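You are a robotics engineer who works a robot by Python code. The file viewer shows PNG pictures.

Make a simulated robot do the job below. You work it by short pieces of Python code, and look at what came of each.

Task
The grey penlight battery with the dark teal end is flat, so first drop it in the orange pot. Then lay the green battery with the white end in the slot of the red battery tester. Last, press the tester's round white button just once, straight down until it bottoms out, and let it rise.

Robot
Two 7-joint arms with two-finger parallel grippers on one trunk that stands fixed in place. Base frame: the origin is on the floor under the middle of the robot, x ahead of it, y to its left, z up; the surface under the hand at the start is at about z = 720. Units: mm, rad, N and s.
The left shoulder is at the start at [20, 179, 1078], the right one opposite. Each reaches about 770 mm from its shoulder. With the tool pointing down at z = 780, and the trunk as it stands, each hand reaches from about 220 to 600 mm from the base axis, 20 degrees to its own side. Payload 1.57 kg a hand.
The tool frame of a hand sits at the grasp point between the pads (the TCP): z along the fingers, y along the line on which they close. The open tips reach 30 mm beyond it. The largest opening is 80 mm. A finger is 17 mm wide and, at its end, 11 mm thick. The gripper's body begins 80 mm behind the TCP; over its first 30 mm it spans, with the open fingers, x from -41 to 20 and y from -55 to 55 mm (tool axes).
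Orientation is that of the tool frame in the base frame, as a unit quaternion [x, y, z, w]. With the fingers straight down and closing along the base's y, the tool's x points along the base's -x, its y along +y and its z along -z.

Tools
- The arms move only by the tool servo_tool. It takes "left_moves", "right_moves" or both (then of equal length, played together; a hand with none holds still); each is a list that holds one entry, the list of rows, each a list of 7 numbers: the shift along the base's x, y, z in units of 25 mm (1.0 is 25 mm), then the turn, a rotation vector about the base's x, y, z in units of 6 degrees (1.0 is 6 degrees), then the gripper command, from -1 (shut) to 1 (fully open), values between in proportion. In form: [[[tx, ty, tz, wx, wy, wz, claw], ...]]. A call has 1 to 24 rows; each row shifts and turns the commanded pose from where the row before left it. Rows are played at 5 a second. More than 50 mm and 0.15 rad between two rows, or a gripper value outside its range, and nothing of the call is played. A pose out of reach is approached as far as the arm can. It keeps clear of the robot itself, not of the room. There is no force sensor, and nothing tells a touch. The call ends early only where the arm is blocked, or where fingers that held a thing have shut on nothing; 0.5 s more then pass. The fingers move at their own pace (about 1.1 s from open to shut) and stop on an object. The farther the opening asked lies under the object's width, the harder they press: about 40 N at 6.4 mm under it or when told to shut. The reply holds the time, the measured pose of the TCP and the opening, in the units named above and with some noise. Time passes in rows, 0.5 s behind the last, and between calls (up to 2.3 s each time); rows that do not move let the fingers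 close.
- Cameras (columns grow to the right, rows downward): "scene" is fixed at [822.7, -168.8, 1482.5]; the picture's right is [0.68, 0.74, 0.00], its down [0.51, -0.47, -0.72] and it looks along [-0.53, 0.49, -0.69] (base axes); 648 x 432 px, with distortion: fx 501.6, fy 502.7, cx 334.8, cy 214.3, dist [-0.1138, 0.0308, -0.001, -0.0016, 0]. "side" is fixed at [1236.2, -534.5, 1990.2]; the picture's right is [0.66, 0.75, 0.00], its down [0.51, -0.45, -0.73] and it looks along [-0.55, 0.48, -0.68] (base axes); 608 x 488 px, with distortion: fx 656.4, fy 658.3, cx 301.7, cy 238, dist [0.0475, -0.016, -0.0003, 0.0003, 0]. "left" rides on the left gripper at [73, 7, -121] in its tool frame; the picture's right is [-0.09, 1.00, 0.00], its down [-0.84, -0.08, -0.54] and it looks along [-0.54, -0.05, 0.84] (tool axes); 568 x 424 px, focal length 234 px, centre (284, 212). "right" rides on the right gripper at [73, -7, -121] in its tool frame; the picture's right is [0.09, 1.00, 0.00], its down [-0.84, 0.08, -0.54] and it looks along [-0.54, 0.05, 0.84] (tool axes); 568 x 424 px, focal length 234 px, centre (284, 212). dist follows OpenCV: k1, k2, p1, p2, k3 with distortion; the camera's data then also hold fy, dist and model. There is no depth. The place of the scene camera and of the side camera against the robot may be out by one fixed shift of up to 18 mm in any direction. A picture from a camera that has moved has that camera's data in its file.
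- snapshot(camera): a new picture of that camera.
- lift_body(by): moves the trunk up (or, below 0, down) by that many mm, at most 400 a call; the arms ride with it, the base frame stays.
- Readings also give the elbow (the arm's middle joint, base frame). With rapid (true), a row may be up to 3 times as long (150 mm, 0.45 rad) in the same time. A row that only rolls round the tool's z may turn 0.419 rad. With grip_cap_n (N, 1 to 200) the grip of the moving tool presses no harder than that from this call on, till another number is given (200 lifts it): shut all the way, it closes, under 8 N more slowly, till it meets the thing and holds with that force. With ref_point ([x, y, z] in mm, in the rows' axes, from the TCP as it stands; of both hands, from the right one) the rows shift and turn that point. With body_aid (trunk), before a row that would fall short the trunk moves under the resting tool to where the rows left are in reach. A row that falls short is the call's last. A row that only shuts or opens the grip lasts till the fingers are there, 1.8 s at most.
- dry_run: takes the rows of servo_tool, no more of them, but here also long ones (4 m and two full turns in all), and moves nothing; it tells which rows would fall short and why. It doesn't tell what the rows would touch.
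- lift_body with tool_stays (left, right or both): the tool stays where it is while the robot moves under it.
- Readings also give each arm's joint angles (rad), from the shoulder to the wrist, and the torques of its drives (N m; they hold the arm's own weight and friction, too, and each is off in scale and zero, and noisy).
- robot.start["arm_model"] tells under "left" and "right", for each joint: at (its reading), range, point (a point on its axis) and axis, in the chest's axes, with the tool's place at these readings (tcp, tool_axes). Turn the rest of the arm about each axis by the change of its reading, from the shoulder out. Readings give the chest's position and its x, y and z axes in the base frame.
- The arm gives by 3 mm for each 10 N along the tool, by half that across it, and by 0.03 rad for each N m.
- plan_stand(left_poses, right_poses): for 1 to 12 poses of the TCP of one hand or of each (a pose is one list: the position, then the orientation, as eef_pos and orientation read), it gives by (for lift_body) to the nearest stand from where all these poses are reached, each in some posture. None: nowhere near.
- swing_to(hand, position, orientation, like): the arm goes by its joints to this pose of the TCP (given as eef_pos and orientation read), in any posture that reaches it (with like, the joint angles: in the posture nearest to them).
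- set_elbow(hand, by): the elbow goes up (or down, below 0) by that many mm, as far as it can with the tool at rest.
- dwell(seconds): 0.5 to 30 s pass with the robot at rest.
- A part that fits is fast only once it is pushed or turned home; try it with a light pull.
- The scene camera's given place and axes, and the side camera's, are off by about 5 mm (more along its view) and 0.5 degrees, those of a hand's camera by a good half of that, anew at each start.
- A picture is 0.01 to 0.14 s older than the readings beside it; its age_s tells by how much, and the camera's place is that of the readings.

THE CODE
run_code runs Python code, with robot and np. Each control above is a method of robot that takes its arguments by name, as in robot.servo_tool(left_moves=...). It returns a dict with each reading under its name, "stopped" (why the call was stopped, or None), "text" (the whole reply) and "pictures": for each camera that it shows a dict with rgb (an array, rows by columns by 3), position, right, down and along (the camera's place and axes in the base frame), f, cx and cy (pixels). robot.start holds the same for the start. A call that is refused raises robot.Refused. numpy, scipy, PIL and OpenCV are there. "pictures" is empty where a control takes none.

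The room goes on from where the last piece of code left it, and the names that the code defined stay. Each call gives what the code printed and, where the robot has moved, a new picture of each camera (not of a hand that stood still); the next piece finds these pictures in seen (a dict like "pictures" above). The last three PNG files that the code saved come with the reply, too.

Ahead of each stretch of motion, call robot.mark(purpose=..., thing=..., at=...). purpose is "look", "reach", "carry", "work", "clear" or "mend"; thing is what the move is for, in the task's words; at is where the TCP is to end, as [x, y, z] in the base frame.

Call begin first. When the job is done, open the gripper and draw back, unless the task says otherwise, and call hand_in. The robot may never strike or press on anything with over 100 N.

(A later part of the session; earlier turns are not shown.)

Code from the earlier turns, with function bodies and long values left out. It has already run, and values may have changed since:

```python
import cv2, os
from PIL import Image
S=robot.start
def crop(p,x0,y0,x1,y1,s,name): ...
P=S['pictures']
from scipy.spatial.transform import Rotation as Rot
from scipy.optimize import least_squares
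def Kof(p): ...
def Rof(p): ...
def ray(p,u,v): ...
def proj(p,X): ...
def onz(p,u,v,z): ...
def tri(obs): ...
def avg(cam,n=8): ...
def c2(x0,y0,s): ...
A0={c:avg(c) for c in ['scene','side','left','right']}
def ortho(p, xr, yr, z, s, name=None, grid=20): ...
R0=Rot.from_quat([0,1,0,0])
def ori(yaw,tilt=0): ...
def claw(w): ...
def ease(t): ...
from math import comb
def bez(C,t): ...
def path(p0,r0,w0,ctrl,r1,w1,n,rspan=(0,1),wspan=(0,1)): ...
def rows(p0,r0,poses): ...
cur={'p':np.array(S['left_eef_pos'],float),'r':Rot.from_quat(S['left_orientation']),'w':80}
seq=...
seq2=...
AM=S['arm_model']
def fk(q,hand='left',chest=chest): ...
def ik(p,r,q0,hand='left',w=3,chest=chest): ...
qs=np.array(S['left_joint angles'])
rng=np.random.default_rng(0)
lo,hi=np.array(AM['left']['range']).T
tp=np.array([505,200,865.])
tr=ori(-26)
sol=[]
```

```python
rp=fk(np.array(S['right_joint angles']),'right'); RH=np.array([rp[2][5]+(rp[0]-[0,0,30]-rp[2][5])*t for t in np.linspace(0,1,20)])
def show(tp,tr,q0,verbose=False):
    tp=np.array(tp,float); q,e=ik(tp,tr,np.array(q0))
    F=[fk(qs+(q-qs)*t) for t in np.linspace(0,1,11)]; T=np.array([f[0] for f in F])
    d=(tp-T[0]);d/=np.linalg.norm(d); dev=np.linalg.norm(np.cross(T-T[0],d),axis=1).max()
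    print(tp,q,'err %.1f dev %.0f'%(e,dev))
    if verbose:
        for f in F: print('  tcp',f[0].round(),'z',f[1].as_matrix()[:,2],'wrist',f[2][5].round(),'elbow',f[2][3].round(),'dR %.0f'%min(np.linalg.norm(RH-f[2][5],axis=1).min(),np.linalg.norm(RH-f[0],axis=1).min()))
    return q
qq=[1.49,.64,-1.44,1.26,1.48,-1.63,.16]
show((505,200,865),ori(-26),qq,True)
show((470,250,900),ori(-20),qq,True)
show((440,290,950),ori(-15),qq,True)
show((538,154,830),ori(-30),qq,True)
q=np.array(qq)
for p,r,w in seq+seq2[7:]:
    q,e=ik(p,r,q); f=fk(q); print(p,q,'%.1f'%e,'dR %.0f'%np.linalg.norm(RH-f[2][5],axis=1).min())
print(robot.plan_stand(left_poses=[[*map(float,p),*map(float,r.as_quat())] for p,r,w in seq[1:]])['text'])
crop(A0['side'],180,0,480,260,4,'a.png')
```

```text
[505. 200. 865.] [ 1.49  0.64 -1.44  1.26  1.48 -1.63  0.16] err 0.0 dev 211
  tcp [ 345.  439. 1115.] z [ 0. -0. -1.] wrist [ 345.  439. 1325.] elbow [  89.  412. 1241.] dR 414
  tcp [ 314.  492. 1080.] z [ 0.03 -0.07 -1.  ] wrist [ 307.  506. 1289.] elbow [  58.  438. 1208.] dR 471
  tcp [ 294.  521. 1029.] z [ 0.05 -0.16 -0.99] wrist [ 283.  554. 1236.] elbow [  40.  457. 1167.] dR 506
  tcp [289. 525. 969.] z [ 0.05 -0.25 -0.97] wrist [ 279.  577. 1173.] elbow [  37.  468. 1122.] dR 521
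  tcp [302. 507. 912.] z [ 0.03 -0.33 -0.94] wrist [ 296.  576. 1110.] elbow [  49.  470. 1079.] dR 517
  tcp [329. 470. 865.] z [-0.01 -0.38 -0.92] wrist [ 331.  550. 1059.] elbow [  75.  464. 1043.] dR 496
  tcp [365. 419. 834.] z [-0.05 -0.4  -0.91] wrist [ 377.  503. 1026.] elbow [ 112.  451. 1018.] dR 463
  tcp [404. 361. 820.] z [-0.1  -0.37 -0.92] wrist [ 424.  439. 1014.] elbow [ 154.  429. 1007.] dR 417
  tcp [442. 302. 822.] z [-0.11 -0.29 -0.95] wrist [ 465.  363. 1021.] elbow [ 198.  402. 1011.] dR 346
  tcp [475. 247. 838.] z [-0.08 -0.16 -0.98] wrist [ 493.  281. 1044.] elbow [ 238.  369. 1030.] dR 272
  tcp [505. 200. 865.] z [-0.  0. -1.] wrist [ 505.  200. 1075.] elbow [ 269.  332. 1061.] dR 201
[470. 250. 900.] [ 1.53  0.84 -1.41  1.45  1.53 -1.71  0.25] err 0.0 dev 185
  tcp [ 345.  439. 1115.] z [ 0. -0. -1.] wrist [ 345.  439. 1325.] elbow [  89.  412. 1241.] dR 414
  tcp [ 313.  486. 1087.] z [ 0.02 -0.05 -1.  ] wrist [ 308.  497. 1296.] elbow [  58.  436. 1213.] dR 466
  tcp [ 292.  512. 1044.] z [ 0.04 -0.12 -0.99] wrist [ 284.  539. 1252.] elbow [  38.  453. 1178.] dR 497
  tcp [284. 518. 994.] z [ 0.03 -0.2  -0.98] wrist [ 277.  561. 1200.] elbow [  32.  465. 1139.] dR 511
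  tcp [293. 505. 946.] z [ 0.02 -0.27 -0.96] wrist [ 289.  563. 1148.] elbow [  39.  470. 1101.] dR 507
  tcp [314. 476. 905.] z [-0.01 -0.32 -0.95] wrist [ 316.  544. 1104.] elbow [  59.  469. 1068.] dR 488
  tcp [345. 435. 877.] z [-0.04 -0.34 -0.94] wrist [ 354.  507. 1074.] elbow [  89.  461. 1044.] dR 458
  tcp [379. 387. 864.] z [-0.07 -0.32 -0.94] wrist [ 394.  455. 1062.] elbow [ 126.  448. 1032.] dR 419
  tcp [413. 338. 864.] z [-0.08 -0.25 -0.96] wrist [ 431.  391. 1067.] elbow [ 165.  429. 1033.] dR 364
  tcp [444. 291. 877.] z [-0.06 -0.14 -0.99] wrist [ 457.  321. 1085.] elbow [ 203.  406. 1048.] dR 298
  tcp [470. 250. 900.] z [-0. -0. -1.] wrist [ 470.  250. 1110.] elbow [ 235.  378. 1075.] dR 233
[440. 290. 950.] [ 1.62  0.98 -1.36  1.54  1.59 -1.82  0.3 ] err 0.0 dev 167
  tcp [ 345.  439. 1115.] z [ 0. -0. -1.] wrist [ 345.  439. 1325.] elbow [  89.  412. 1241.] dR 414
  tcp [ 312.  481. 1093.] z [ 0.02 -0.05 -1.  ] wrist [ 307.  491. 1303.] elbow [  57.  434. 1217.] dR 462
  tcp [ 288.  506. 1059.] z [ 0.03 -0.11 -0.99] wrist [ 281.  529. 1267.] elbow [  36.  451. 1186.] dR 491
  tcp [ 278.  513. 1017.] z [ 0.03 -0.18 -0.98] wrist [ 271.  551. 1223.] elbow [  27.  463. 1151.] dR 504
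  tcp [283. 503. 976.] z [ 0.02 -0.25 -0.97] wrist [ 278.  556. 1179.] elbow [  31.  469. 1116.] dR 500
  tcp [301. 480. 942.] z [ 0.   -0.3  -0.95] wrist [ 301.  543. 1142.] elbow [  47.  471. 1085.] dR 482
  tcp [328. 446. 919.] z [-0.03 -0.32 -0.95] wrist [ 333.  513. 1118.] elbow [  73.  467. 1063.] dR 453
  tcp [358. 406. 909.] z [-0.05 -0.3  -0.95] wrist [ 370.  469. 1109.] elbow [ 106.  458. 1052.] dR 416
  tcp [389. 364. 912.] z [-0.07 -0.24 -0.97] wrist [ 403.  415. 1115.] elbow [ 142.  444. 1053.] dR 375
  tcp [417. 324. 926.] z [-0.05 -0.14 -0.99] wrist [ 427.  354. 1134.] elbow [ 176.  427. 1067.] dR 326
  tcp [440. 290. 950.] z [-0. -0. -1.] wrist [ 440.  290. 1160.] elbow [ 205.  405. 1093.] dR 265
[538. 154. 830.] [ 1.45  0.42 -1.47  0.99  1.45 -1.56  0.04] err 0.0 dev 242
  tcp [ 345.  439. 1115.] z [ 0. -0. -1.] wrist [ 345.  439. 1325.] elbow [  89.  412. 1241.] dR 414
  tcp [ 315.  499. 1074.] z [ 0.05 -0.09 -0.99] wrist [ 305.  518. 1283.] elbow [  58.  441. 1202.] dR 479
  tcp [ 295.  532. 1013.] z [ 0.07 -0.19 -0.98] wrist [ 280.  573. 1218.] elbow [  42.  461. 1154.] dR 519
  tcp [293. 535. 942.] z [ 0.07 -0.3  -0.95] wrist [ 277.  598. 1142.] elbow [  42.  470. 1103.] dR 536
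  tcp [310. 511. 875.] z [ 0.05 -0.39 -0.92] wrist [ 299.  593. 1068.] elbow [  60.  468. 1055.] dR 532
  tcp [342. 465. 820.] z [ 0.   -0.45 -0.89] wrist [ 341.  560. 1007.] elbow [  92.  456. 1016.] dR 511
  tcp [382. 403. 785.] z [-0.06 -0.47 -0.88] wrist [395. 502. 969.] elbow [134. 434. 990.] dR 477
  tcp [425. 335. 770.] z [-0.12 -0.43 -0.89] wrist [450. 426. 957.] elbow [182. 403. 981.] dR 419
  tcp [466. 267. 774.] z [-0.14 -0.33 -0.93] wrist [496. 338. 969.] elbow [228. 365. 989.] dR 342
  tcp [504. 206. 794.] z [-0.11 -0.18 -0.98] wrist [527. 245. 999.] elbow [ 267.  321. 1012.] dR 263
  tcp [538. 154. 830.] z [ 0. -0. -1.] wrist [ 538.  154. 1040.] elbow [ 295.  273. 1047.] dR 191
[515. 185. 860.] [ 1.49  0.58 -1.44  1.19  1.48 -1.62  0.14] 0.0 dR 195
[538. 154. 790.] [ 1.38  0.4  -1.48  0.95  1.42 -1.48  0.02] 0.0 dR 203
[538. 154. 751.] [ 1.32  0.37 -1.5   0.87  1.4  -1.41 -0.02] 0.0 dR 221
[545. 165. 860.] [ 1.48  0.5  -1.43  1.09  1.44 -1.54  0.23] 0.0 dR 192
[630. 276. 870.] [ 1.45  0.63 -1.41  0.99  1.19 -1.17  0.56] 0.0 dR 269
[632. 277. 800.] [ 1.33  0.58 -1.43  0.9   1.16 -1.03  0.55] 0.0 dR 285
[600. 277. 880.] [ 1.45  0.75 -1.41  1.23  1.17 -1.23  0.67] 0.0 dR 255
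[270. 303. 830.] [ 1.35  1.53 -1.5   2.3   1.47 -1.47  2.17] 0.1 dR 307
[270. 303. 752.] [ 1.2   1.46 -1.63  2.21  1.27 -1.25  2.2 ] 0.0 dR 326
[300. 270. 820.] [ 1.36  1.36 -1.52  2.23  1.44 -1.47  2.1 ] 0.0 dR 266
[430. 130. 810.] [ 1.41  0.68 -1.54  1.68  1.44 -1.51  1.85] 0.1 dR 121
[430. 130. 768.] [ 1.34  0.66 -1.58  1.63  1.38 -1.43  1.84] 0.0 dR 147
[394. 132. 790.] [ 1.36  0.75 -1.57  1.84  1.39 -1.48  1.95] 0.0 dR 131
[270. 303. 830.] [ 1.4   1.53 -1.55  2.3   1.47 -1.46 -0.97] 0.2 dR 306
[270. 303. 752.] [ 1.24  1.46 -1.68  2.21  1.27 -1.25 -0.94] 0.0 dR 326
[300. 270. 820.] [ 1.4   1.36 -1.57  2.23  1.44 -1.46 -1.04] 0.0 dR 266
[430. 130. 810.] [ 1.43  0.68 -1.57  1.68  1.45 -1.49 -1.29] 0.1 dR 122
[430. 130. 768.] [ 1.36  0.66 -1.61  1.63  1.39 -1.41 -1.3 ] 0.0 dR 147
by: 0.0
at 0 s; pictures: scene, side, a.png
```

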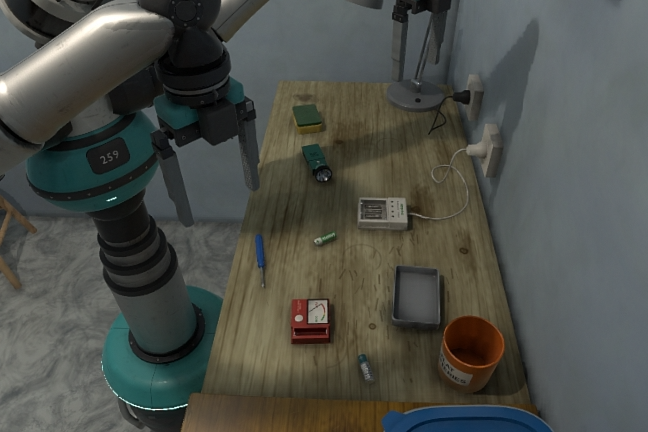

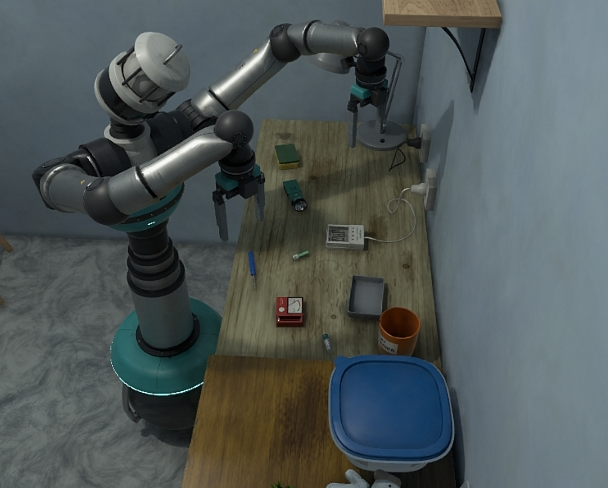

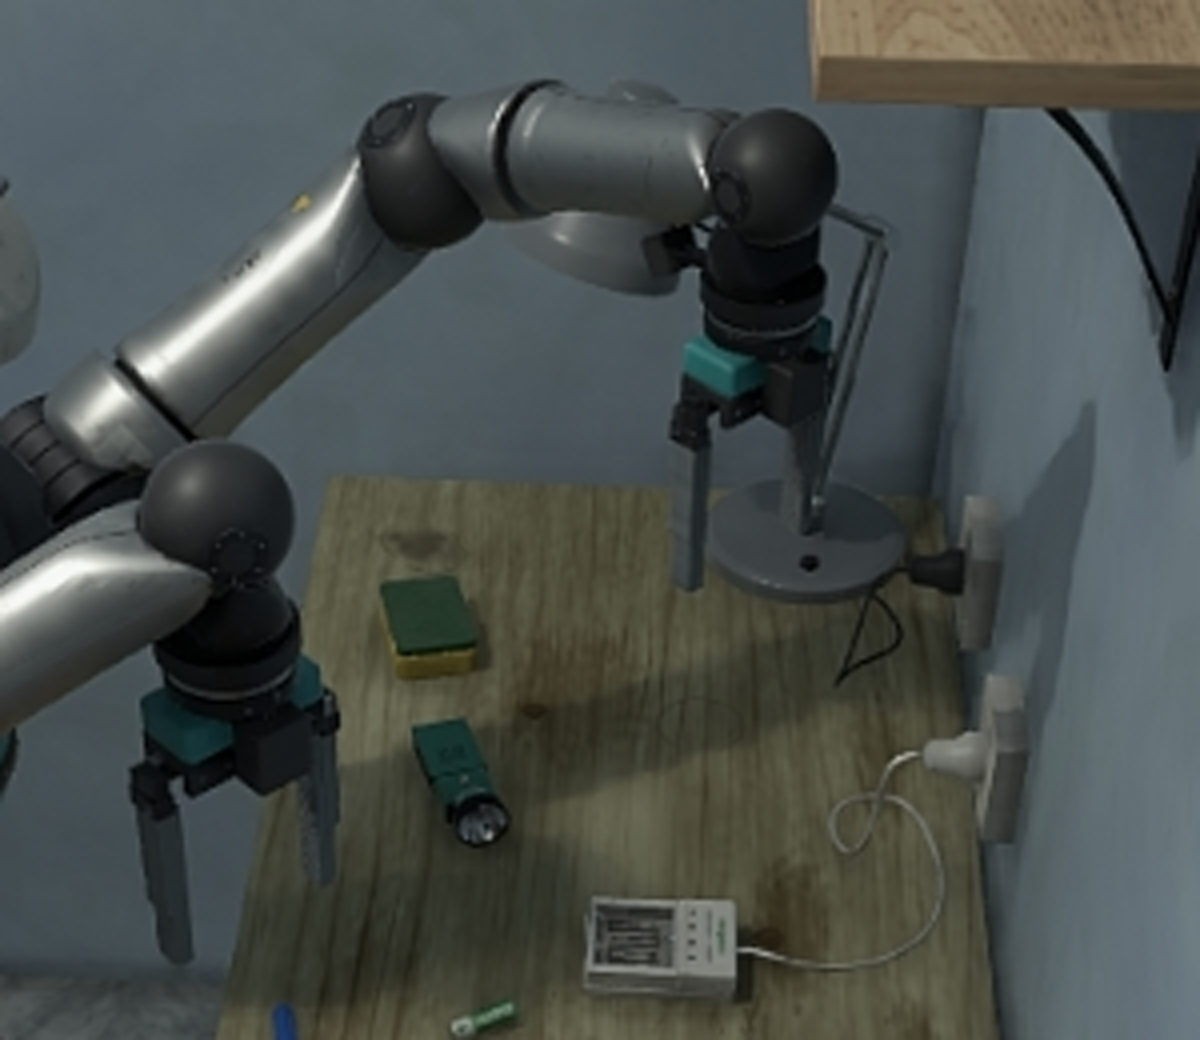

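```python
sd,sc=A0['side'],A0['scene']
print('lamp base',onz(sd,381.5,134,738),onz(sc,415,95,738))
for z in (950,1000,1050,1100,1150): print(z,'head rim',onz(sd,338,72.5,z),onz(sc,372,9,z),'joint',onz(sd,400,58,z))
print('wall',onz(sd,440,340,720),onz(sd,417,150,720),onz(sc,525,390,720),onz(sc,470,160,720))
for z in (1300,1400,1450,1500,1550): print(z,'shelf',onz(sd,384,25,z),onz(sd,500,28,z),onz(sd,500,28,z)@[.68,.74,0])
crop(sc,280,0,520,130,5,'a.png')
```

```text
lamp base [ 35.18 883.14 738.  ] [ 35.76 866.34 738.  ]
950 head rim [-85.68 786.5  950.  ] [-126.79  840.49  950.  ] joint [ -18.97 1000.58  950.  ]
1000 head rim [ -22.14  723.   1000.  ] [ -37.63  745.72 1000.  ] joint [  41.37  926.79 1000.  ]
1050 head rim [  41.4   659.51 1050.  ] [  51.52  650.95 1050.  ] joint [ 101.7  853.  1050. ]
1100 head rim [ 104.94  596.01 1100.  ] [ 140.67  556.18 1100.  ] joint [ 162.03  779.22 1100.  ]
1150 head rim [ 168.48  532.51 1150.  ] [ 229.83  461.41 1150.  ] joint [ 222.36  705.43 1150.  ]
wall [714.2  373.58 720.  ] [158.81 923.6  720.  ] [754.63 319.29 720.  ] [317.29 754.08 720.  ]
1300 shelf [ 272.8   572.22 1300.  ] [ 461.55  757.54 1300.  ] 874.4309111146591
1400 shelf [ 412.38  411.87 1400.  ] [ 573.79  570.34 1400.  ] 812.2250416399183
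1450 shelf [ 482.18  331.7  1450.  ] [ 629.9   476.74 1450.  ] 781.1221069025482
1500 shelf [ 551.97  251.52 1500.  ] [ 686.02  383.14 1500.  ] 750.019172165178
1550 shelf [ 621.76  171.35 1550.  ] [ 742.14  289.54 1550.  ] 718.9162374278077
at 0 s; pictures: a.png
```

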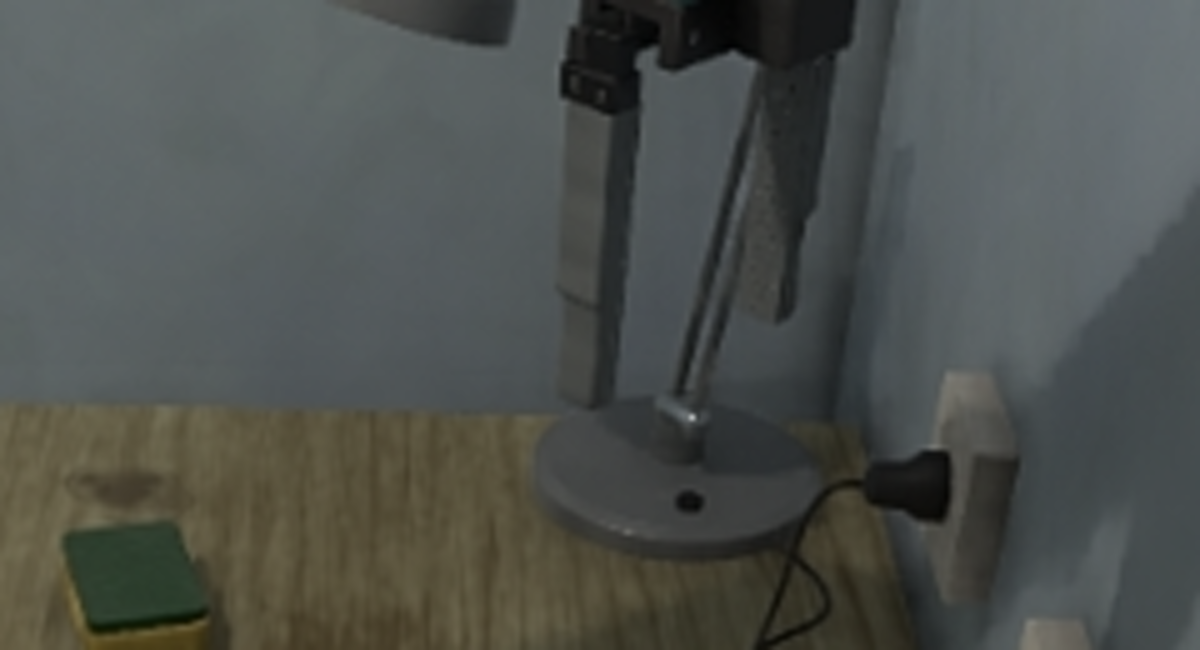

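```python
robot.mark(purpose="reach",thing="grey penlight battery with the dark teal end",at=[538,154,751])
r=robot.swing_to(hand='left',position=[470,250,900],orientation=[float(v) for v in ori(-20).as_quat()],like=[1.53,0.84,-1.41,1.45,1.53,-1.71,0.25])
print(r['text'])
def view(cam='left',n=8):
    rs=[robot.snapshot(camera=cam) for i in range(n)]
    ps=[x['pictures'][cam] for x in rs]
    q=dict(ps[-1]); q['rgb']=np.mean([p['rgb'] for p in ps],0).round().astype(np.uint8)
    for k in ['position','right','down','along']: q[k]=np.mean([p[k] for p in ps],0)
    if 'left_eef_pos' in rs[0]:
        q['tcp']=np.mean([x['left_eef_pos'] for x in rs],0); q['rot']=Rot.from_quat([x['left_orientation'] for x in rs]).mean(); q['w']=np.mean([x['left_gripper_width'] for x in rs])
        q['sd']=np.std([x['left_eef_pos'] for x in rs],0)
    return q
V1=view(); print({k:v for k,v in V1.items() if k!='rgb'})
```

```text
clock: 3.9
left_eef_pos: [469.8, 249.6, 899.5]
left_orientation: [0.175, 0.985, 0.001, 0.001]
left_gripper_width: 80.1
left_joint angles: [1.51, 0.836, -1.36, 1.45, 1.504, -1.73, 0.253]
left_joint torques: [12.01, 0.91, 5.35, 0.72, -0.01, -0.02, 0.02]
left_elbow: [234.2, 377.5, 1072.0]
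right_eef_pos: [399.7, 28.5, 1108.6]
right_orientation: [0.0, 1.0, 0.0, 0.001]
right_gripper_width: 80.1
right_joint angles: [1.969, 0.112, -1.281, 1.187, -1.299, 2.012, -1.948]
right_joint torques: [9.23, 1.39, 6.1, -1.1, 0.08, -0.06, 0.11]
right_elbow: [284.9, -185.8, 1198.5]
trunk travel left (down, up): [-131.0, 439.0]
chest position: [-0.2, -0.9, 1077.1]
chest axes: [[1.0, 0.0, -0.0001], [0.0, 1.0, 0.0001], [0.0001, -0.0001, 1.0]]
{'position': array([ 404.3,  281.3, 1020.3]), 'right': array([0.43, 0.9 , 0.  ]), 'down': array([ 0.76, -0.36,  0.54]), 'along': array([ 0.49, -0.23, -0.84]), 'f': 234.2, 'cx': 284.0, 'cy': 212.0, 'age_s': 0.107}
at 4 s; pictures: scene, left, side
```

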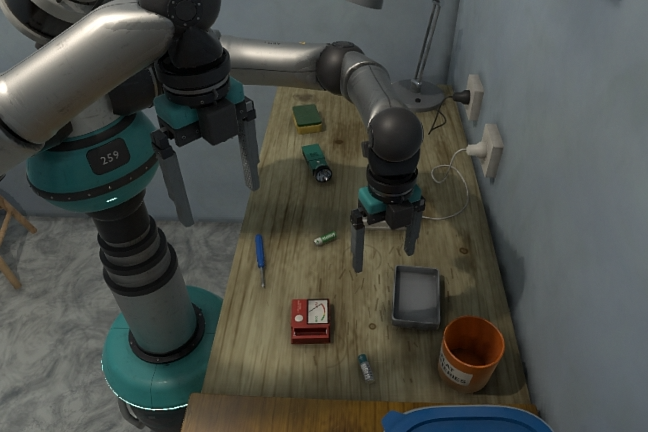

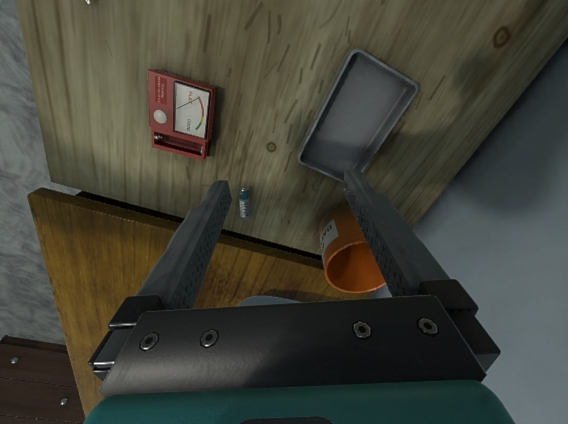

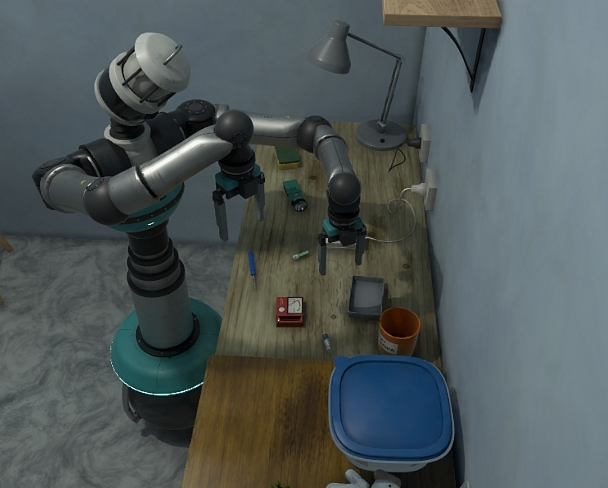

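```python
print({k:v for k,v in seen['scene'].items() if k!='rgb'})
x=robot.snapshot(camera='left'); print(x.keys(), x['text'])
print([robot.snapshot(camera='left')['pictures']['left']['position'] for i in range(4)])
def g32(p): return cv2.cvtColor(p['rgb'],cv2.COLOR_RGB2GRAY).astype('f4')
for i in range(3):
    s=robot.snapshot(camera='scene')['pictures']['scene']
    print(cv2.phaseCorrelate(g32(P['scene'])[290:420,230:520],g32(s)[290:420,230:520],cv2.createHanningWindow((290,130),cv2.CV_32F)))
ortho(V1,(340,720),(60,340),726,3,'a.png',20)
crop(V1,140,60,230,170,10,'b.png')
crop(V1,190,150,400,300,5,'c.png')
```

```text
{'position': array([ 822.7, -168.8, 1482.5]), 'right': array([0.68, 0.74, 0.  ]), 'down': array([ 0.51, -0.47, -0.72]), 'along': array([-0.53,  0.49, -0.69]), 'f': 501.6, 'cx': 334.8, 'cy': 214.3, 'fy': 502.7, 'dist': array([-0.11,  0.03, -0.  , -0.  ,  0.  ]), 'model': 'radial', 'age_s': 0.132}
dict_keys(['stopped', 'text', 'taken', 'pictures']) taken
[array([ 404.3,  281.3, 1020.3]), array([ 404.3,  281.3, 1020.3]), array([ 404.3,  281.3, 1020.3]), array([ 404.3,  281.3, 1020.3])]
((0.0157164142472368, 0.5122517699627451), 0.9641052470266083)
((0.011651743523657387, 0.511301569238725), 0.9645671836476267)
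((0.01723675615298248, 0.5137779561801779), 0.9667709300665208)
at 4 s; pictures: a.png, b.png, c.png
```

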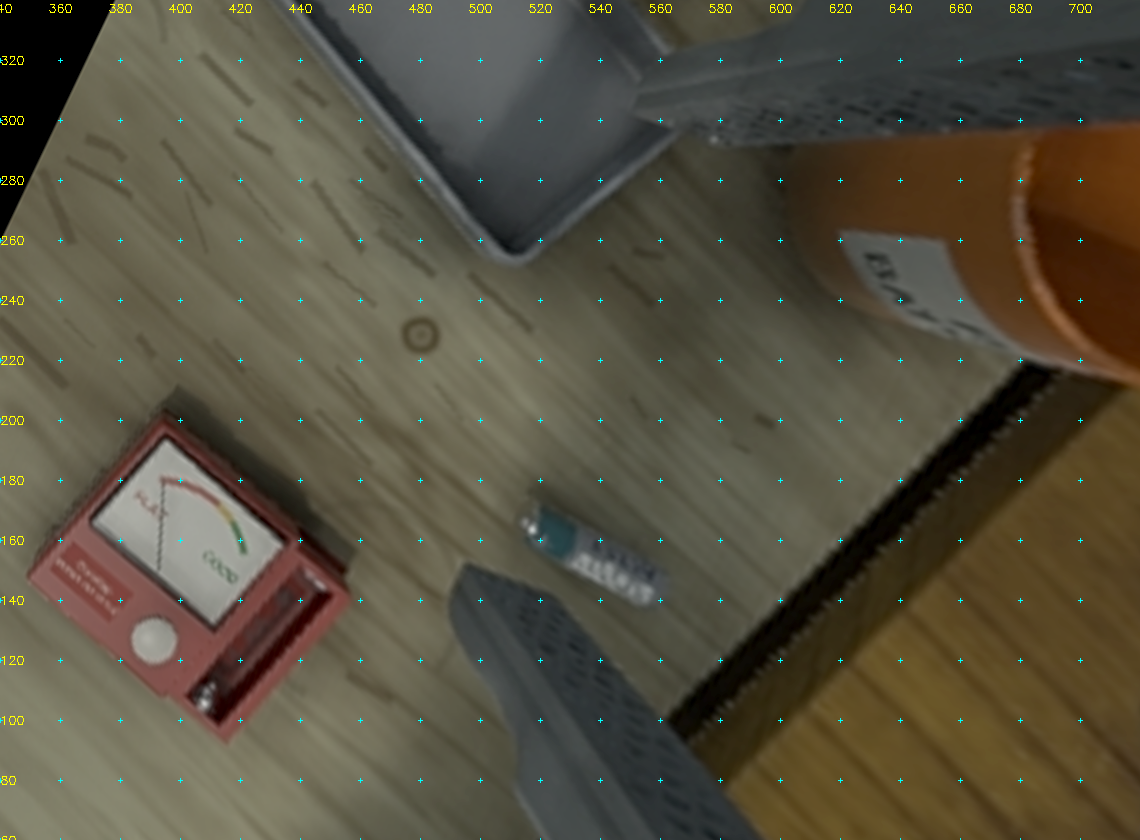

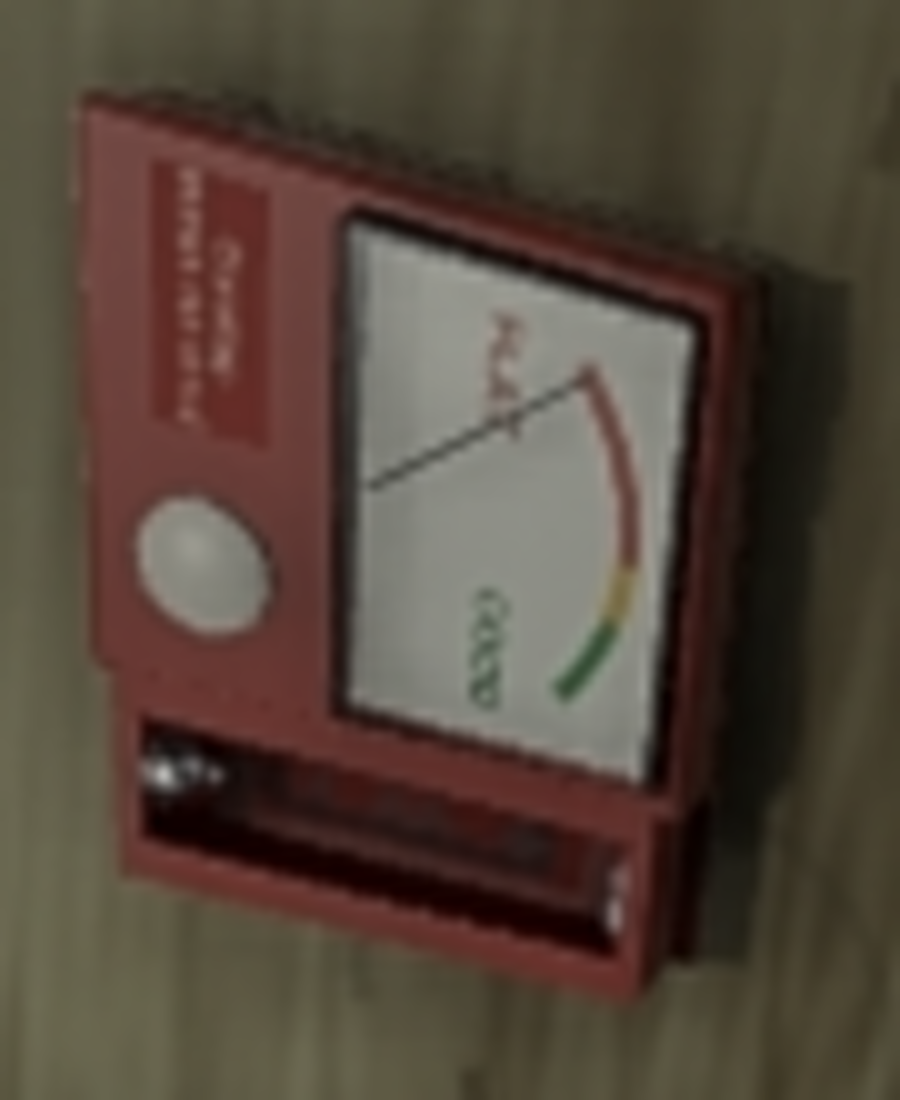

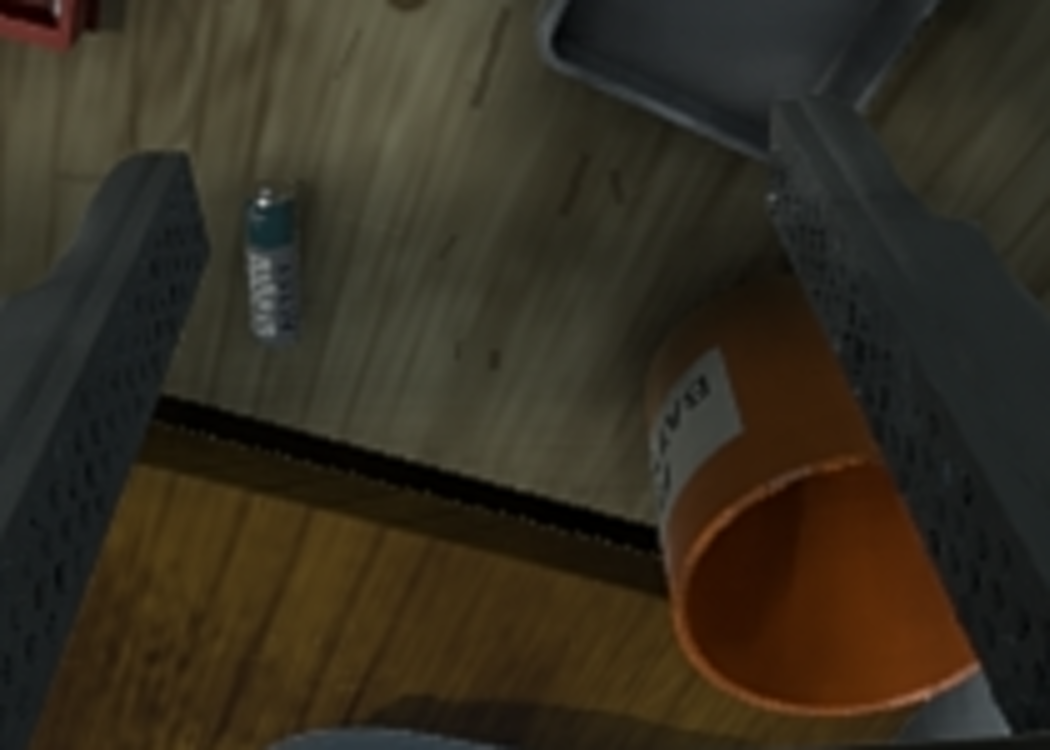

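```python
cur={'p':np.array([470,250,900.]),'r':ori(-20),'w':80}
last=r
def go(poses,check=True,**kw):
    global last
    R=rows(cur['p'],cur['r'],poses)
    if check:
        d=robot.dry_run(left_moves=[R])['text']; print('dry:',d)
        if 'fall short' in d and 'no row' not in d.lower(): return None
    last=robot.servo_tool(left_moves=[R],**kw)
    cur['p'],cur['r'],cur['w']=poses[-1]
    print('stopped',last['stopped'],'pos',last['left_eef_pos'],'want',cur['p'],'rot err deg',np.degrees((Rot.from_quat(last['left_orientation'])*cur['r'].inv()).as_rotvec()),'w',last['left_gripper_width'])
    print('q',last['left_joint angles'],'tau',last['left_joint torques'],'chest',last['chest position'])
    return last
def view(cam='left',n=8):
    q=avg(cam,n); q['tcp']=np.array(last['left_eef_pos']); q['rot']=Rot.from_quat(last['left_orientation']); q['w']=last['left_gripper_width']; return q
V1=view(); V1r=view('right'); V1s=view('scene')
V0=dict(A0['left']); V0['tcp']=np.array(S['left_eef_pos']); V0['rot']=Rot.from_quat(S['left_orientation'])
if go(path(cur['p'],cur['r'],80,[(530,165,850),(538,154,795)],ori(-29),40,9)):
    V2=view(); V2r=view('right'); V2s=view('scene')
    ortho(V2,(400,600),(80,240),726,5,'a.png',10)
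    crop(V2,100,10,260,120,7,'b.png')
    crop(V2,220,110,360,230,7,'c.png')
```

```text
dry: every row is in reach
stopped None pos [538.0, 154.0, 796.0] want [538. 154. 795.] rot err deg [-0.11  0.03 -0.07] w 39.8
q [1.365, 0.401, -1.41, 0.948, 1.375, -1.522, 0.028] tau [14.07, 0.41, 4.09, 1.4, 0.0, -0.06, -0.02] chest [-0.2, -0.9, 1077.1]
at 6 s; pictures: scene, left, side, a.png, b.png, c.png
```

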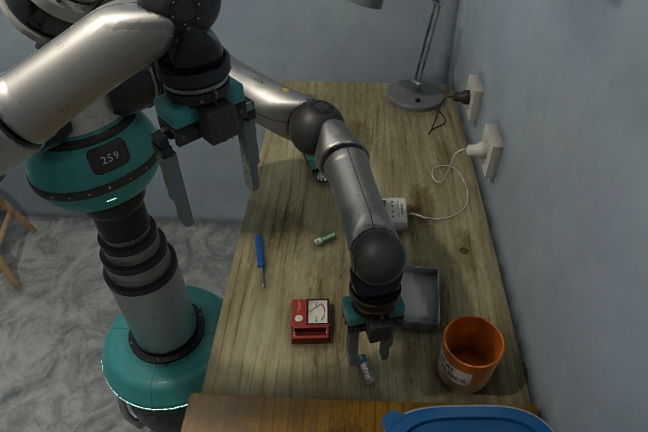

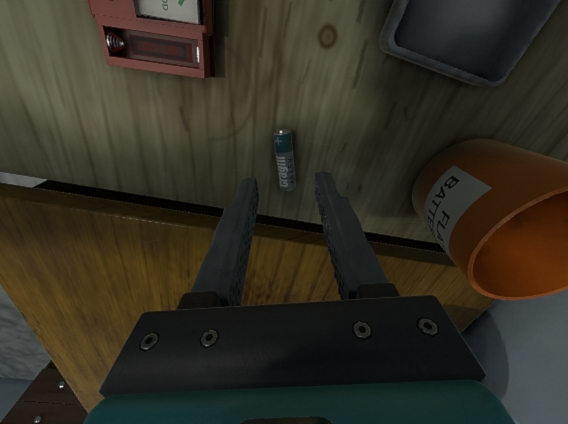

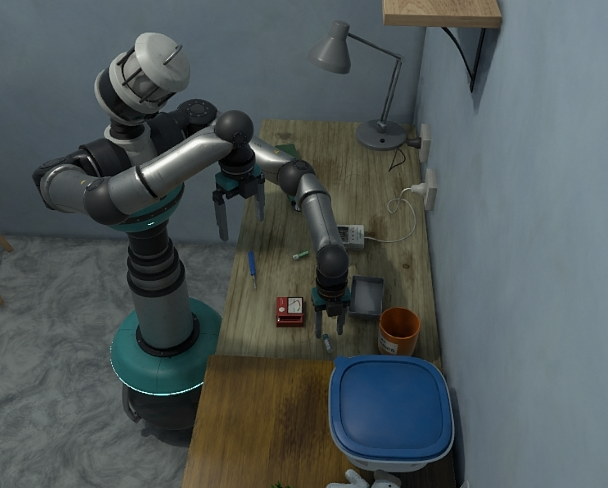

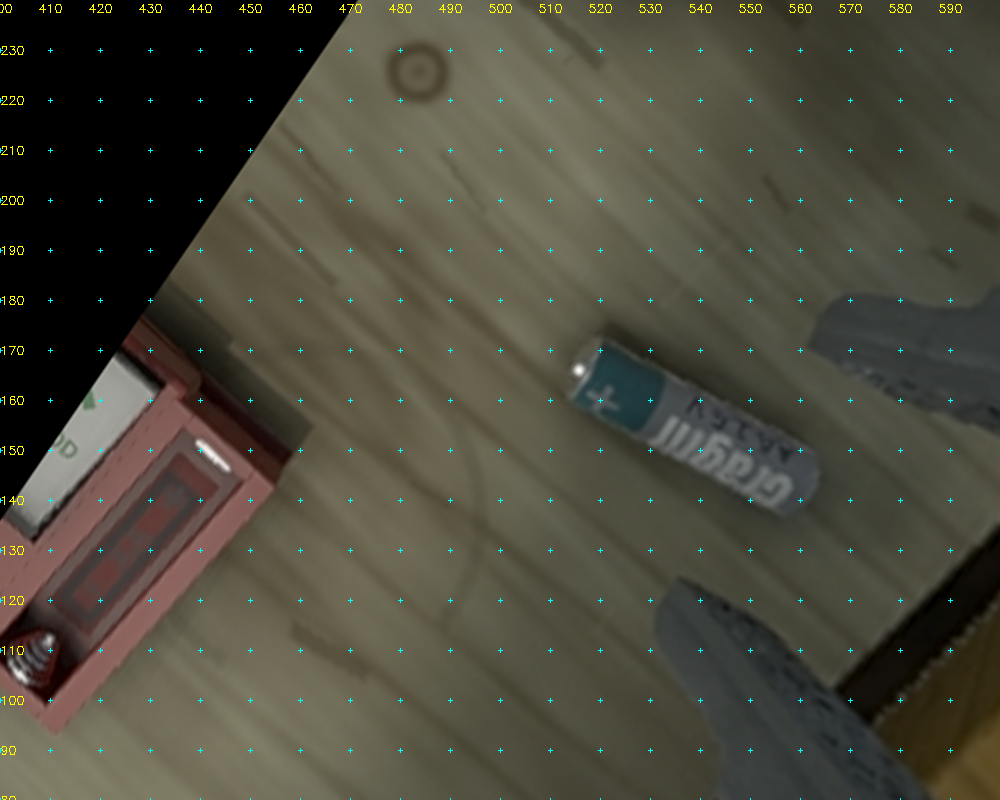

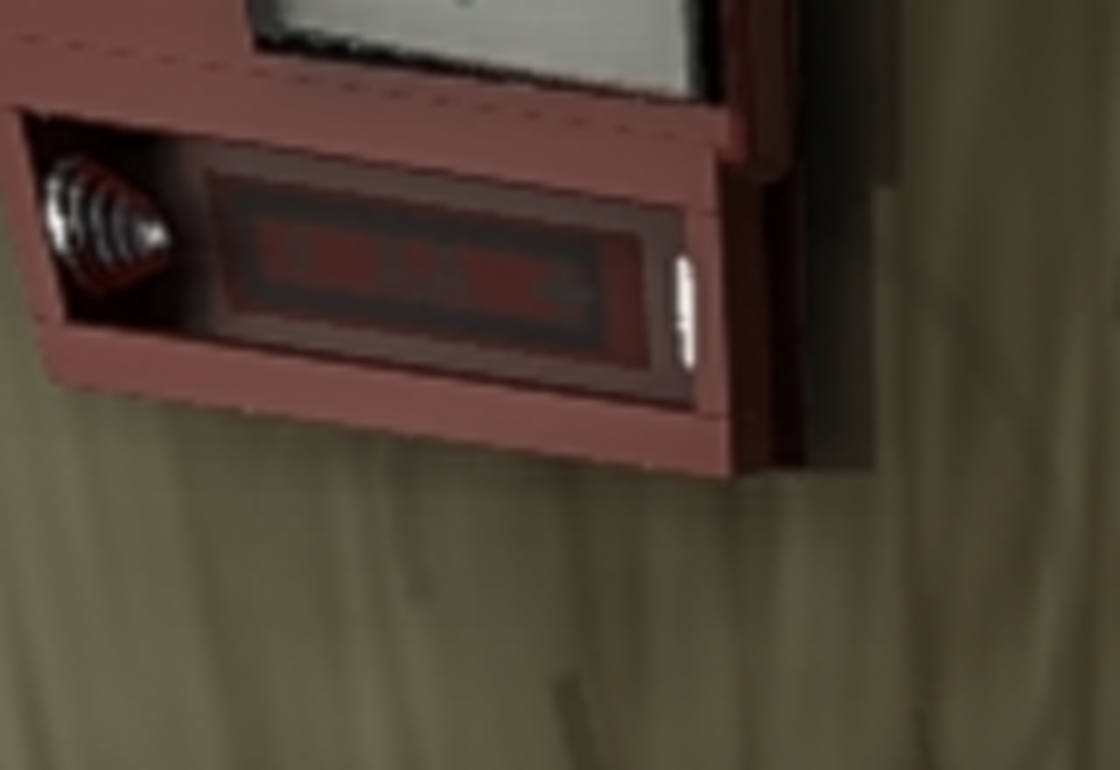

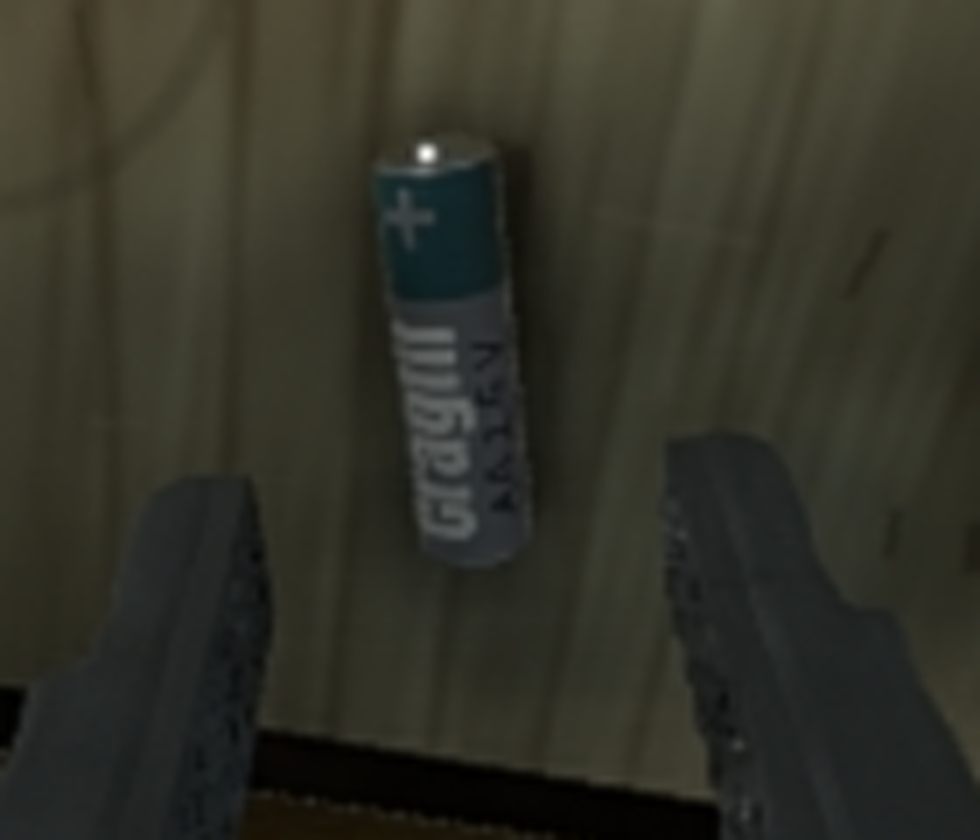

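```python
np.set_printoptions(precision=3,suppress=True)
for V in (V0,V1,V2):
    print(V['rot'].inv().apply(V['position']-V['tcp']), V['rot'].inv().apply(V['along']), V['rot'].inv().apply(V['right']))
def patch(p,c,z,h,s):
    im=ortho(p,(c[0]-h,c[0]+h),(c[1]-h,c[1]+h),z,s,grid=0)
    g=np.log(cv2.cvtColor(im,cv2.COLOR_RGB2GRAY).astype('f4')+5)
    return cv2.GaussianBlur(g,(0,0),0.7*s)-cv2.GaussianBlur(g,(0,0),4*s)
def match(ref,p,c,z,h=12,m=10,s=3):
    a=patch(ref,c,z,h,s); b=patch(p,c,z,h+m,s)
    r=cv2.matchTemplate(b,a,cv2.TM_CCOEFF_NORMED); _,mx,_,(x,y)=cv2.minMaxLoc(r)
    if not(0<x<r.shape[1]-1 and 0<y<r.shape[0]-1): return None,0
    g=np.array([(r[y,x+1]-r[y,x-1])/2,(r[y+1,x]-r[y-1,x])/2]); xy=(r[y+1,x+1]+r[y-1,x-1]-r[y+1,x-1]-r[y-1,x+1])/4
    H=np.array([[r[y,x+1]+r[y,x-1]-2*mx,xy],[xy,r[y+1,x]+r[y-1,x]-2*mx]]); d=np.clip(-np.linalg.solve(H,g),-1,1)
    return np.array([c[0]+(x+d[0])/s-m,c[1]-((y+d[1])/s-m),z]),mx
for c in [(481,227),(465,108),(599,198),(556,202),(508,238),(560,256),(553,244),(480,252),(495,130),(457,205),(375,288),(425,293),(443,309),(455,268)]:
    out=[]
    for nm,V in (('V0',V0),('V2',V2),('R',V1r),('S',V1s)):
        X,mx=match(V1,V,c,720,m=14)
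        out.append('%s %s %.2f'%(nm,None if X is None else (X[:2]-c).round(1),mx))
    print(c,*out,sep=' | ')
ortho(V1,(340,620),(60,340),720,3.5,'a.png',20);ortho(V2,(340,620),(60,340),720,3.5,'b.png',20)
def bright(im,g=.6): return (255*(im/255.)**g).astype(np.uint8)
a=np.vstack([V1['rgb'][160:215,200:380],V2['rgb'][160:215,200:380]])
Image.fromarray(bright(cv2.resize(a,None,fx=8,fy=8,interpolation=cv2.INTER_CUBIC))).save('c.png')
```

```text
[  73.6      8.144 -122.084] [-0.54 -0.05  0.84] [-0.091  0.996  0.001]
[  72.215    7.478 -120.9  ] [-0.538 -0.048  0.841] [-0.093  0.996 -0.002]
[  71.992    7.534 -120.251] [-0.54  -0.053  0.84 ] [-0.094  0.996  0.003]
(481, 227) | V0 [-0.4 -0.3] 0.95 | V2 [ 2.4 -1. ] 0.78 | R [ 3.  -2.8] 0.86 | S [10.4 -3.2] 0.98
(465, 108) | V0 [-0.3 -0.8] 0.97 | V2 [ 1.1 -0.6] 0.98 | R [ 3.3 -2.1] 0.93 | S [10.6 -4.6] 0.98
(599, 198) | V0 None 0.00 | V2 [ 1.7 -1.4] 0.94 | R [13.1  1.9] 0.31 | S [12.3 -2.6] 0.94
(556, 202) | V0 [-0.6 -0.4] 0.71 | V2 [ 1.8 -1.1] 0.91 | R [-5.2  6.1] 0.59 | S [11.7 -2.8] 0.89
(508, 238) | V0 [-0.6 -0.1] 0.88 | V2 [ 2.1 -1. ] 0.91 | R [ 2.8 -2.4] 0.69 | S [10.9 -2.9] 0.89
(560, 256) | V0 [2.5 4. ] 0.39 | V2 [ 2.2 -1.4] 0.96 | R [ 2.8 -2.8] 0.72 | S [11.6 -2.3] 0.95
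(553, 244) | V0 [-8.6 -5. ] 0.56 | V2 [ 2.1 -1.3] 0.97 | R [ 2.8 -2.8] 0.84 | S [11.3 -2.4] 0.96
(480, 252) | V0 [-0.5 -0. ] 0.94 | V2 [10.3 -7.3] 0.24 | R [ 3.5 -3. ] 0.74 | S [10.3 -2.8] 0.95
(495, 130) | V0 None 0.00 | V2 [ 1.4 -0.6] 0.38 | R [ 2.9 -2.1] 0.39 | S [11.1 -4.2] 0.38
(457, 205) | V0 [-0.4 -0.4] 0.90 | V2 None 0.00 | R [ 3.1 -2.9] 0.80 | S [10.2 -3.6] 0.93
(375, 288) | V0 [-1.1  0. ] 0.97 | V2 None 0.00 | R [ 3.1 -3.5] 0.90 | S [  3.2 -11.7] 0.50
(425, 293) | V0 [-0.5 -0.1] 0.94 | V2 None 0.00 | R [ 3.2 -3.5] 0.84 | S [ 9.7 -3.1] 0.94
(443, 309) | V0 [-1.7  0.4] 0.51 | V2 None 0.00 | R [ 2.3 -2.6] 0.53 | S None 0.00
(455, 268) | V0 [-0.9  0.2] 0.94 | V2 [-11.  -5.] 0.99 | R [ 2.8 -2.9] 0.85 | S [ 9.8 -2.9] 0.95
at 6 s; pictures: a.png, b.png, c.png
```

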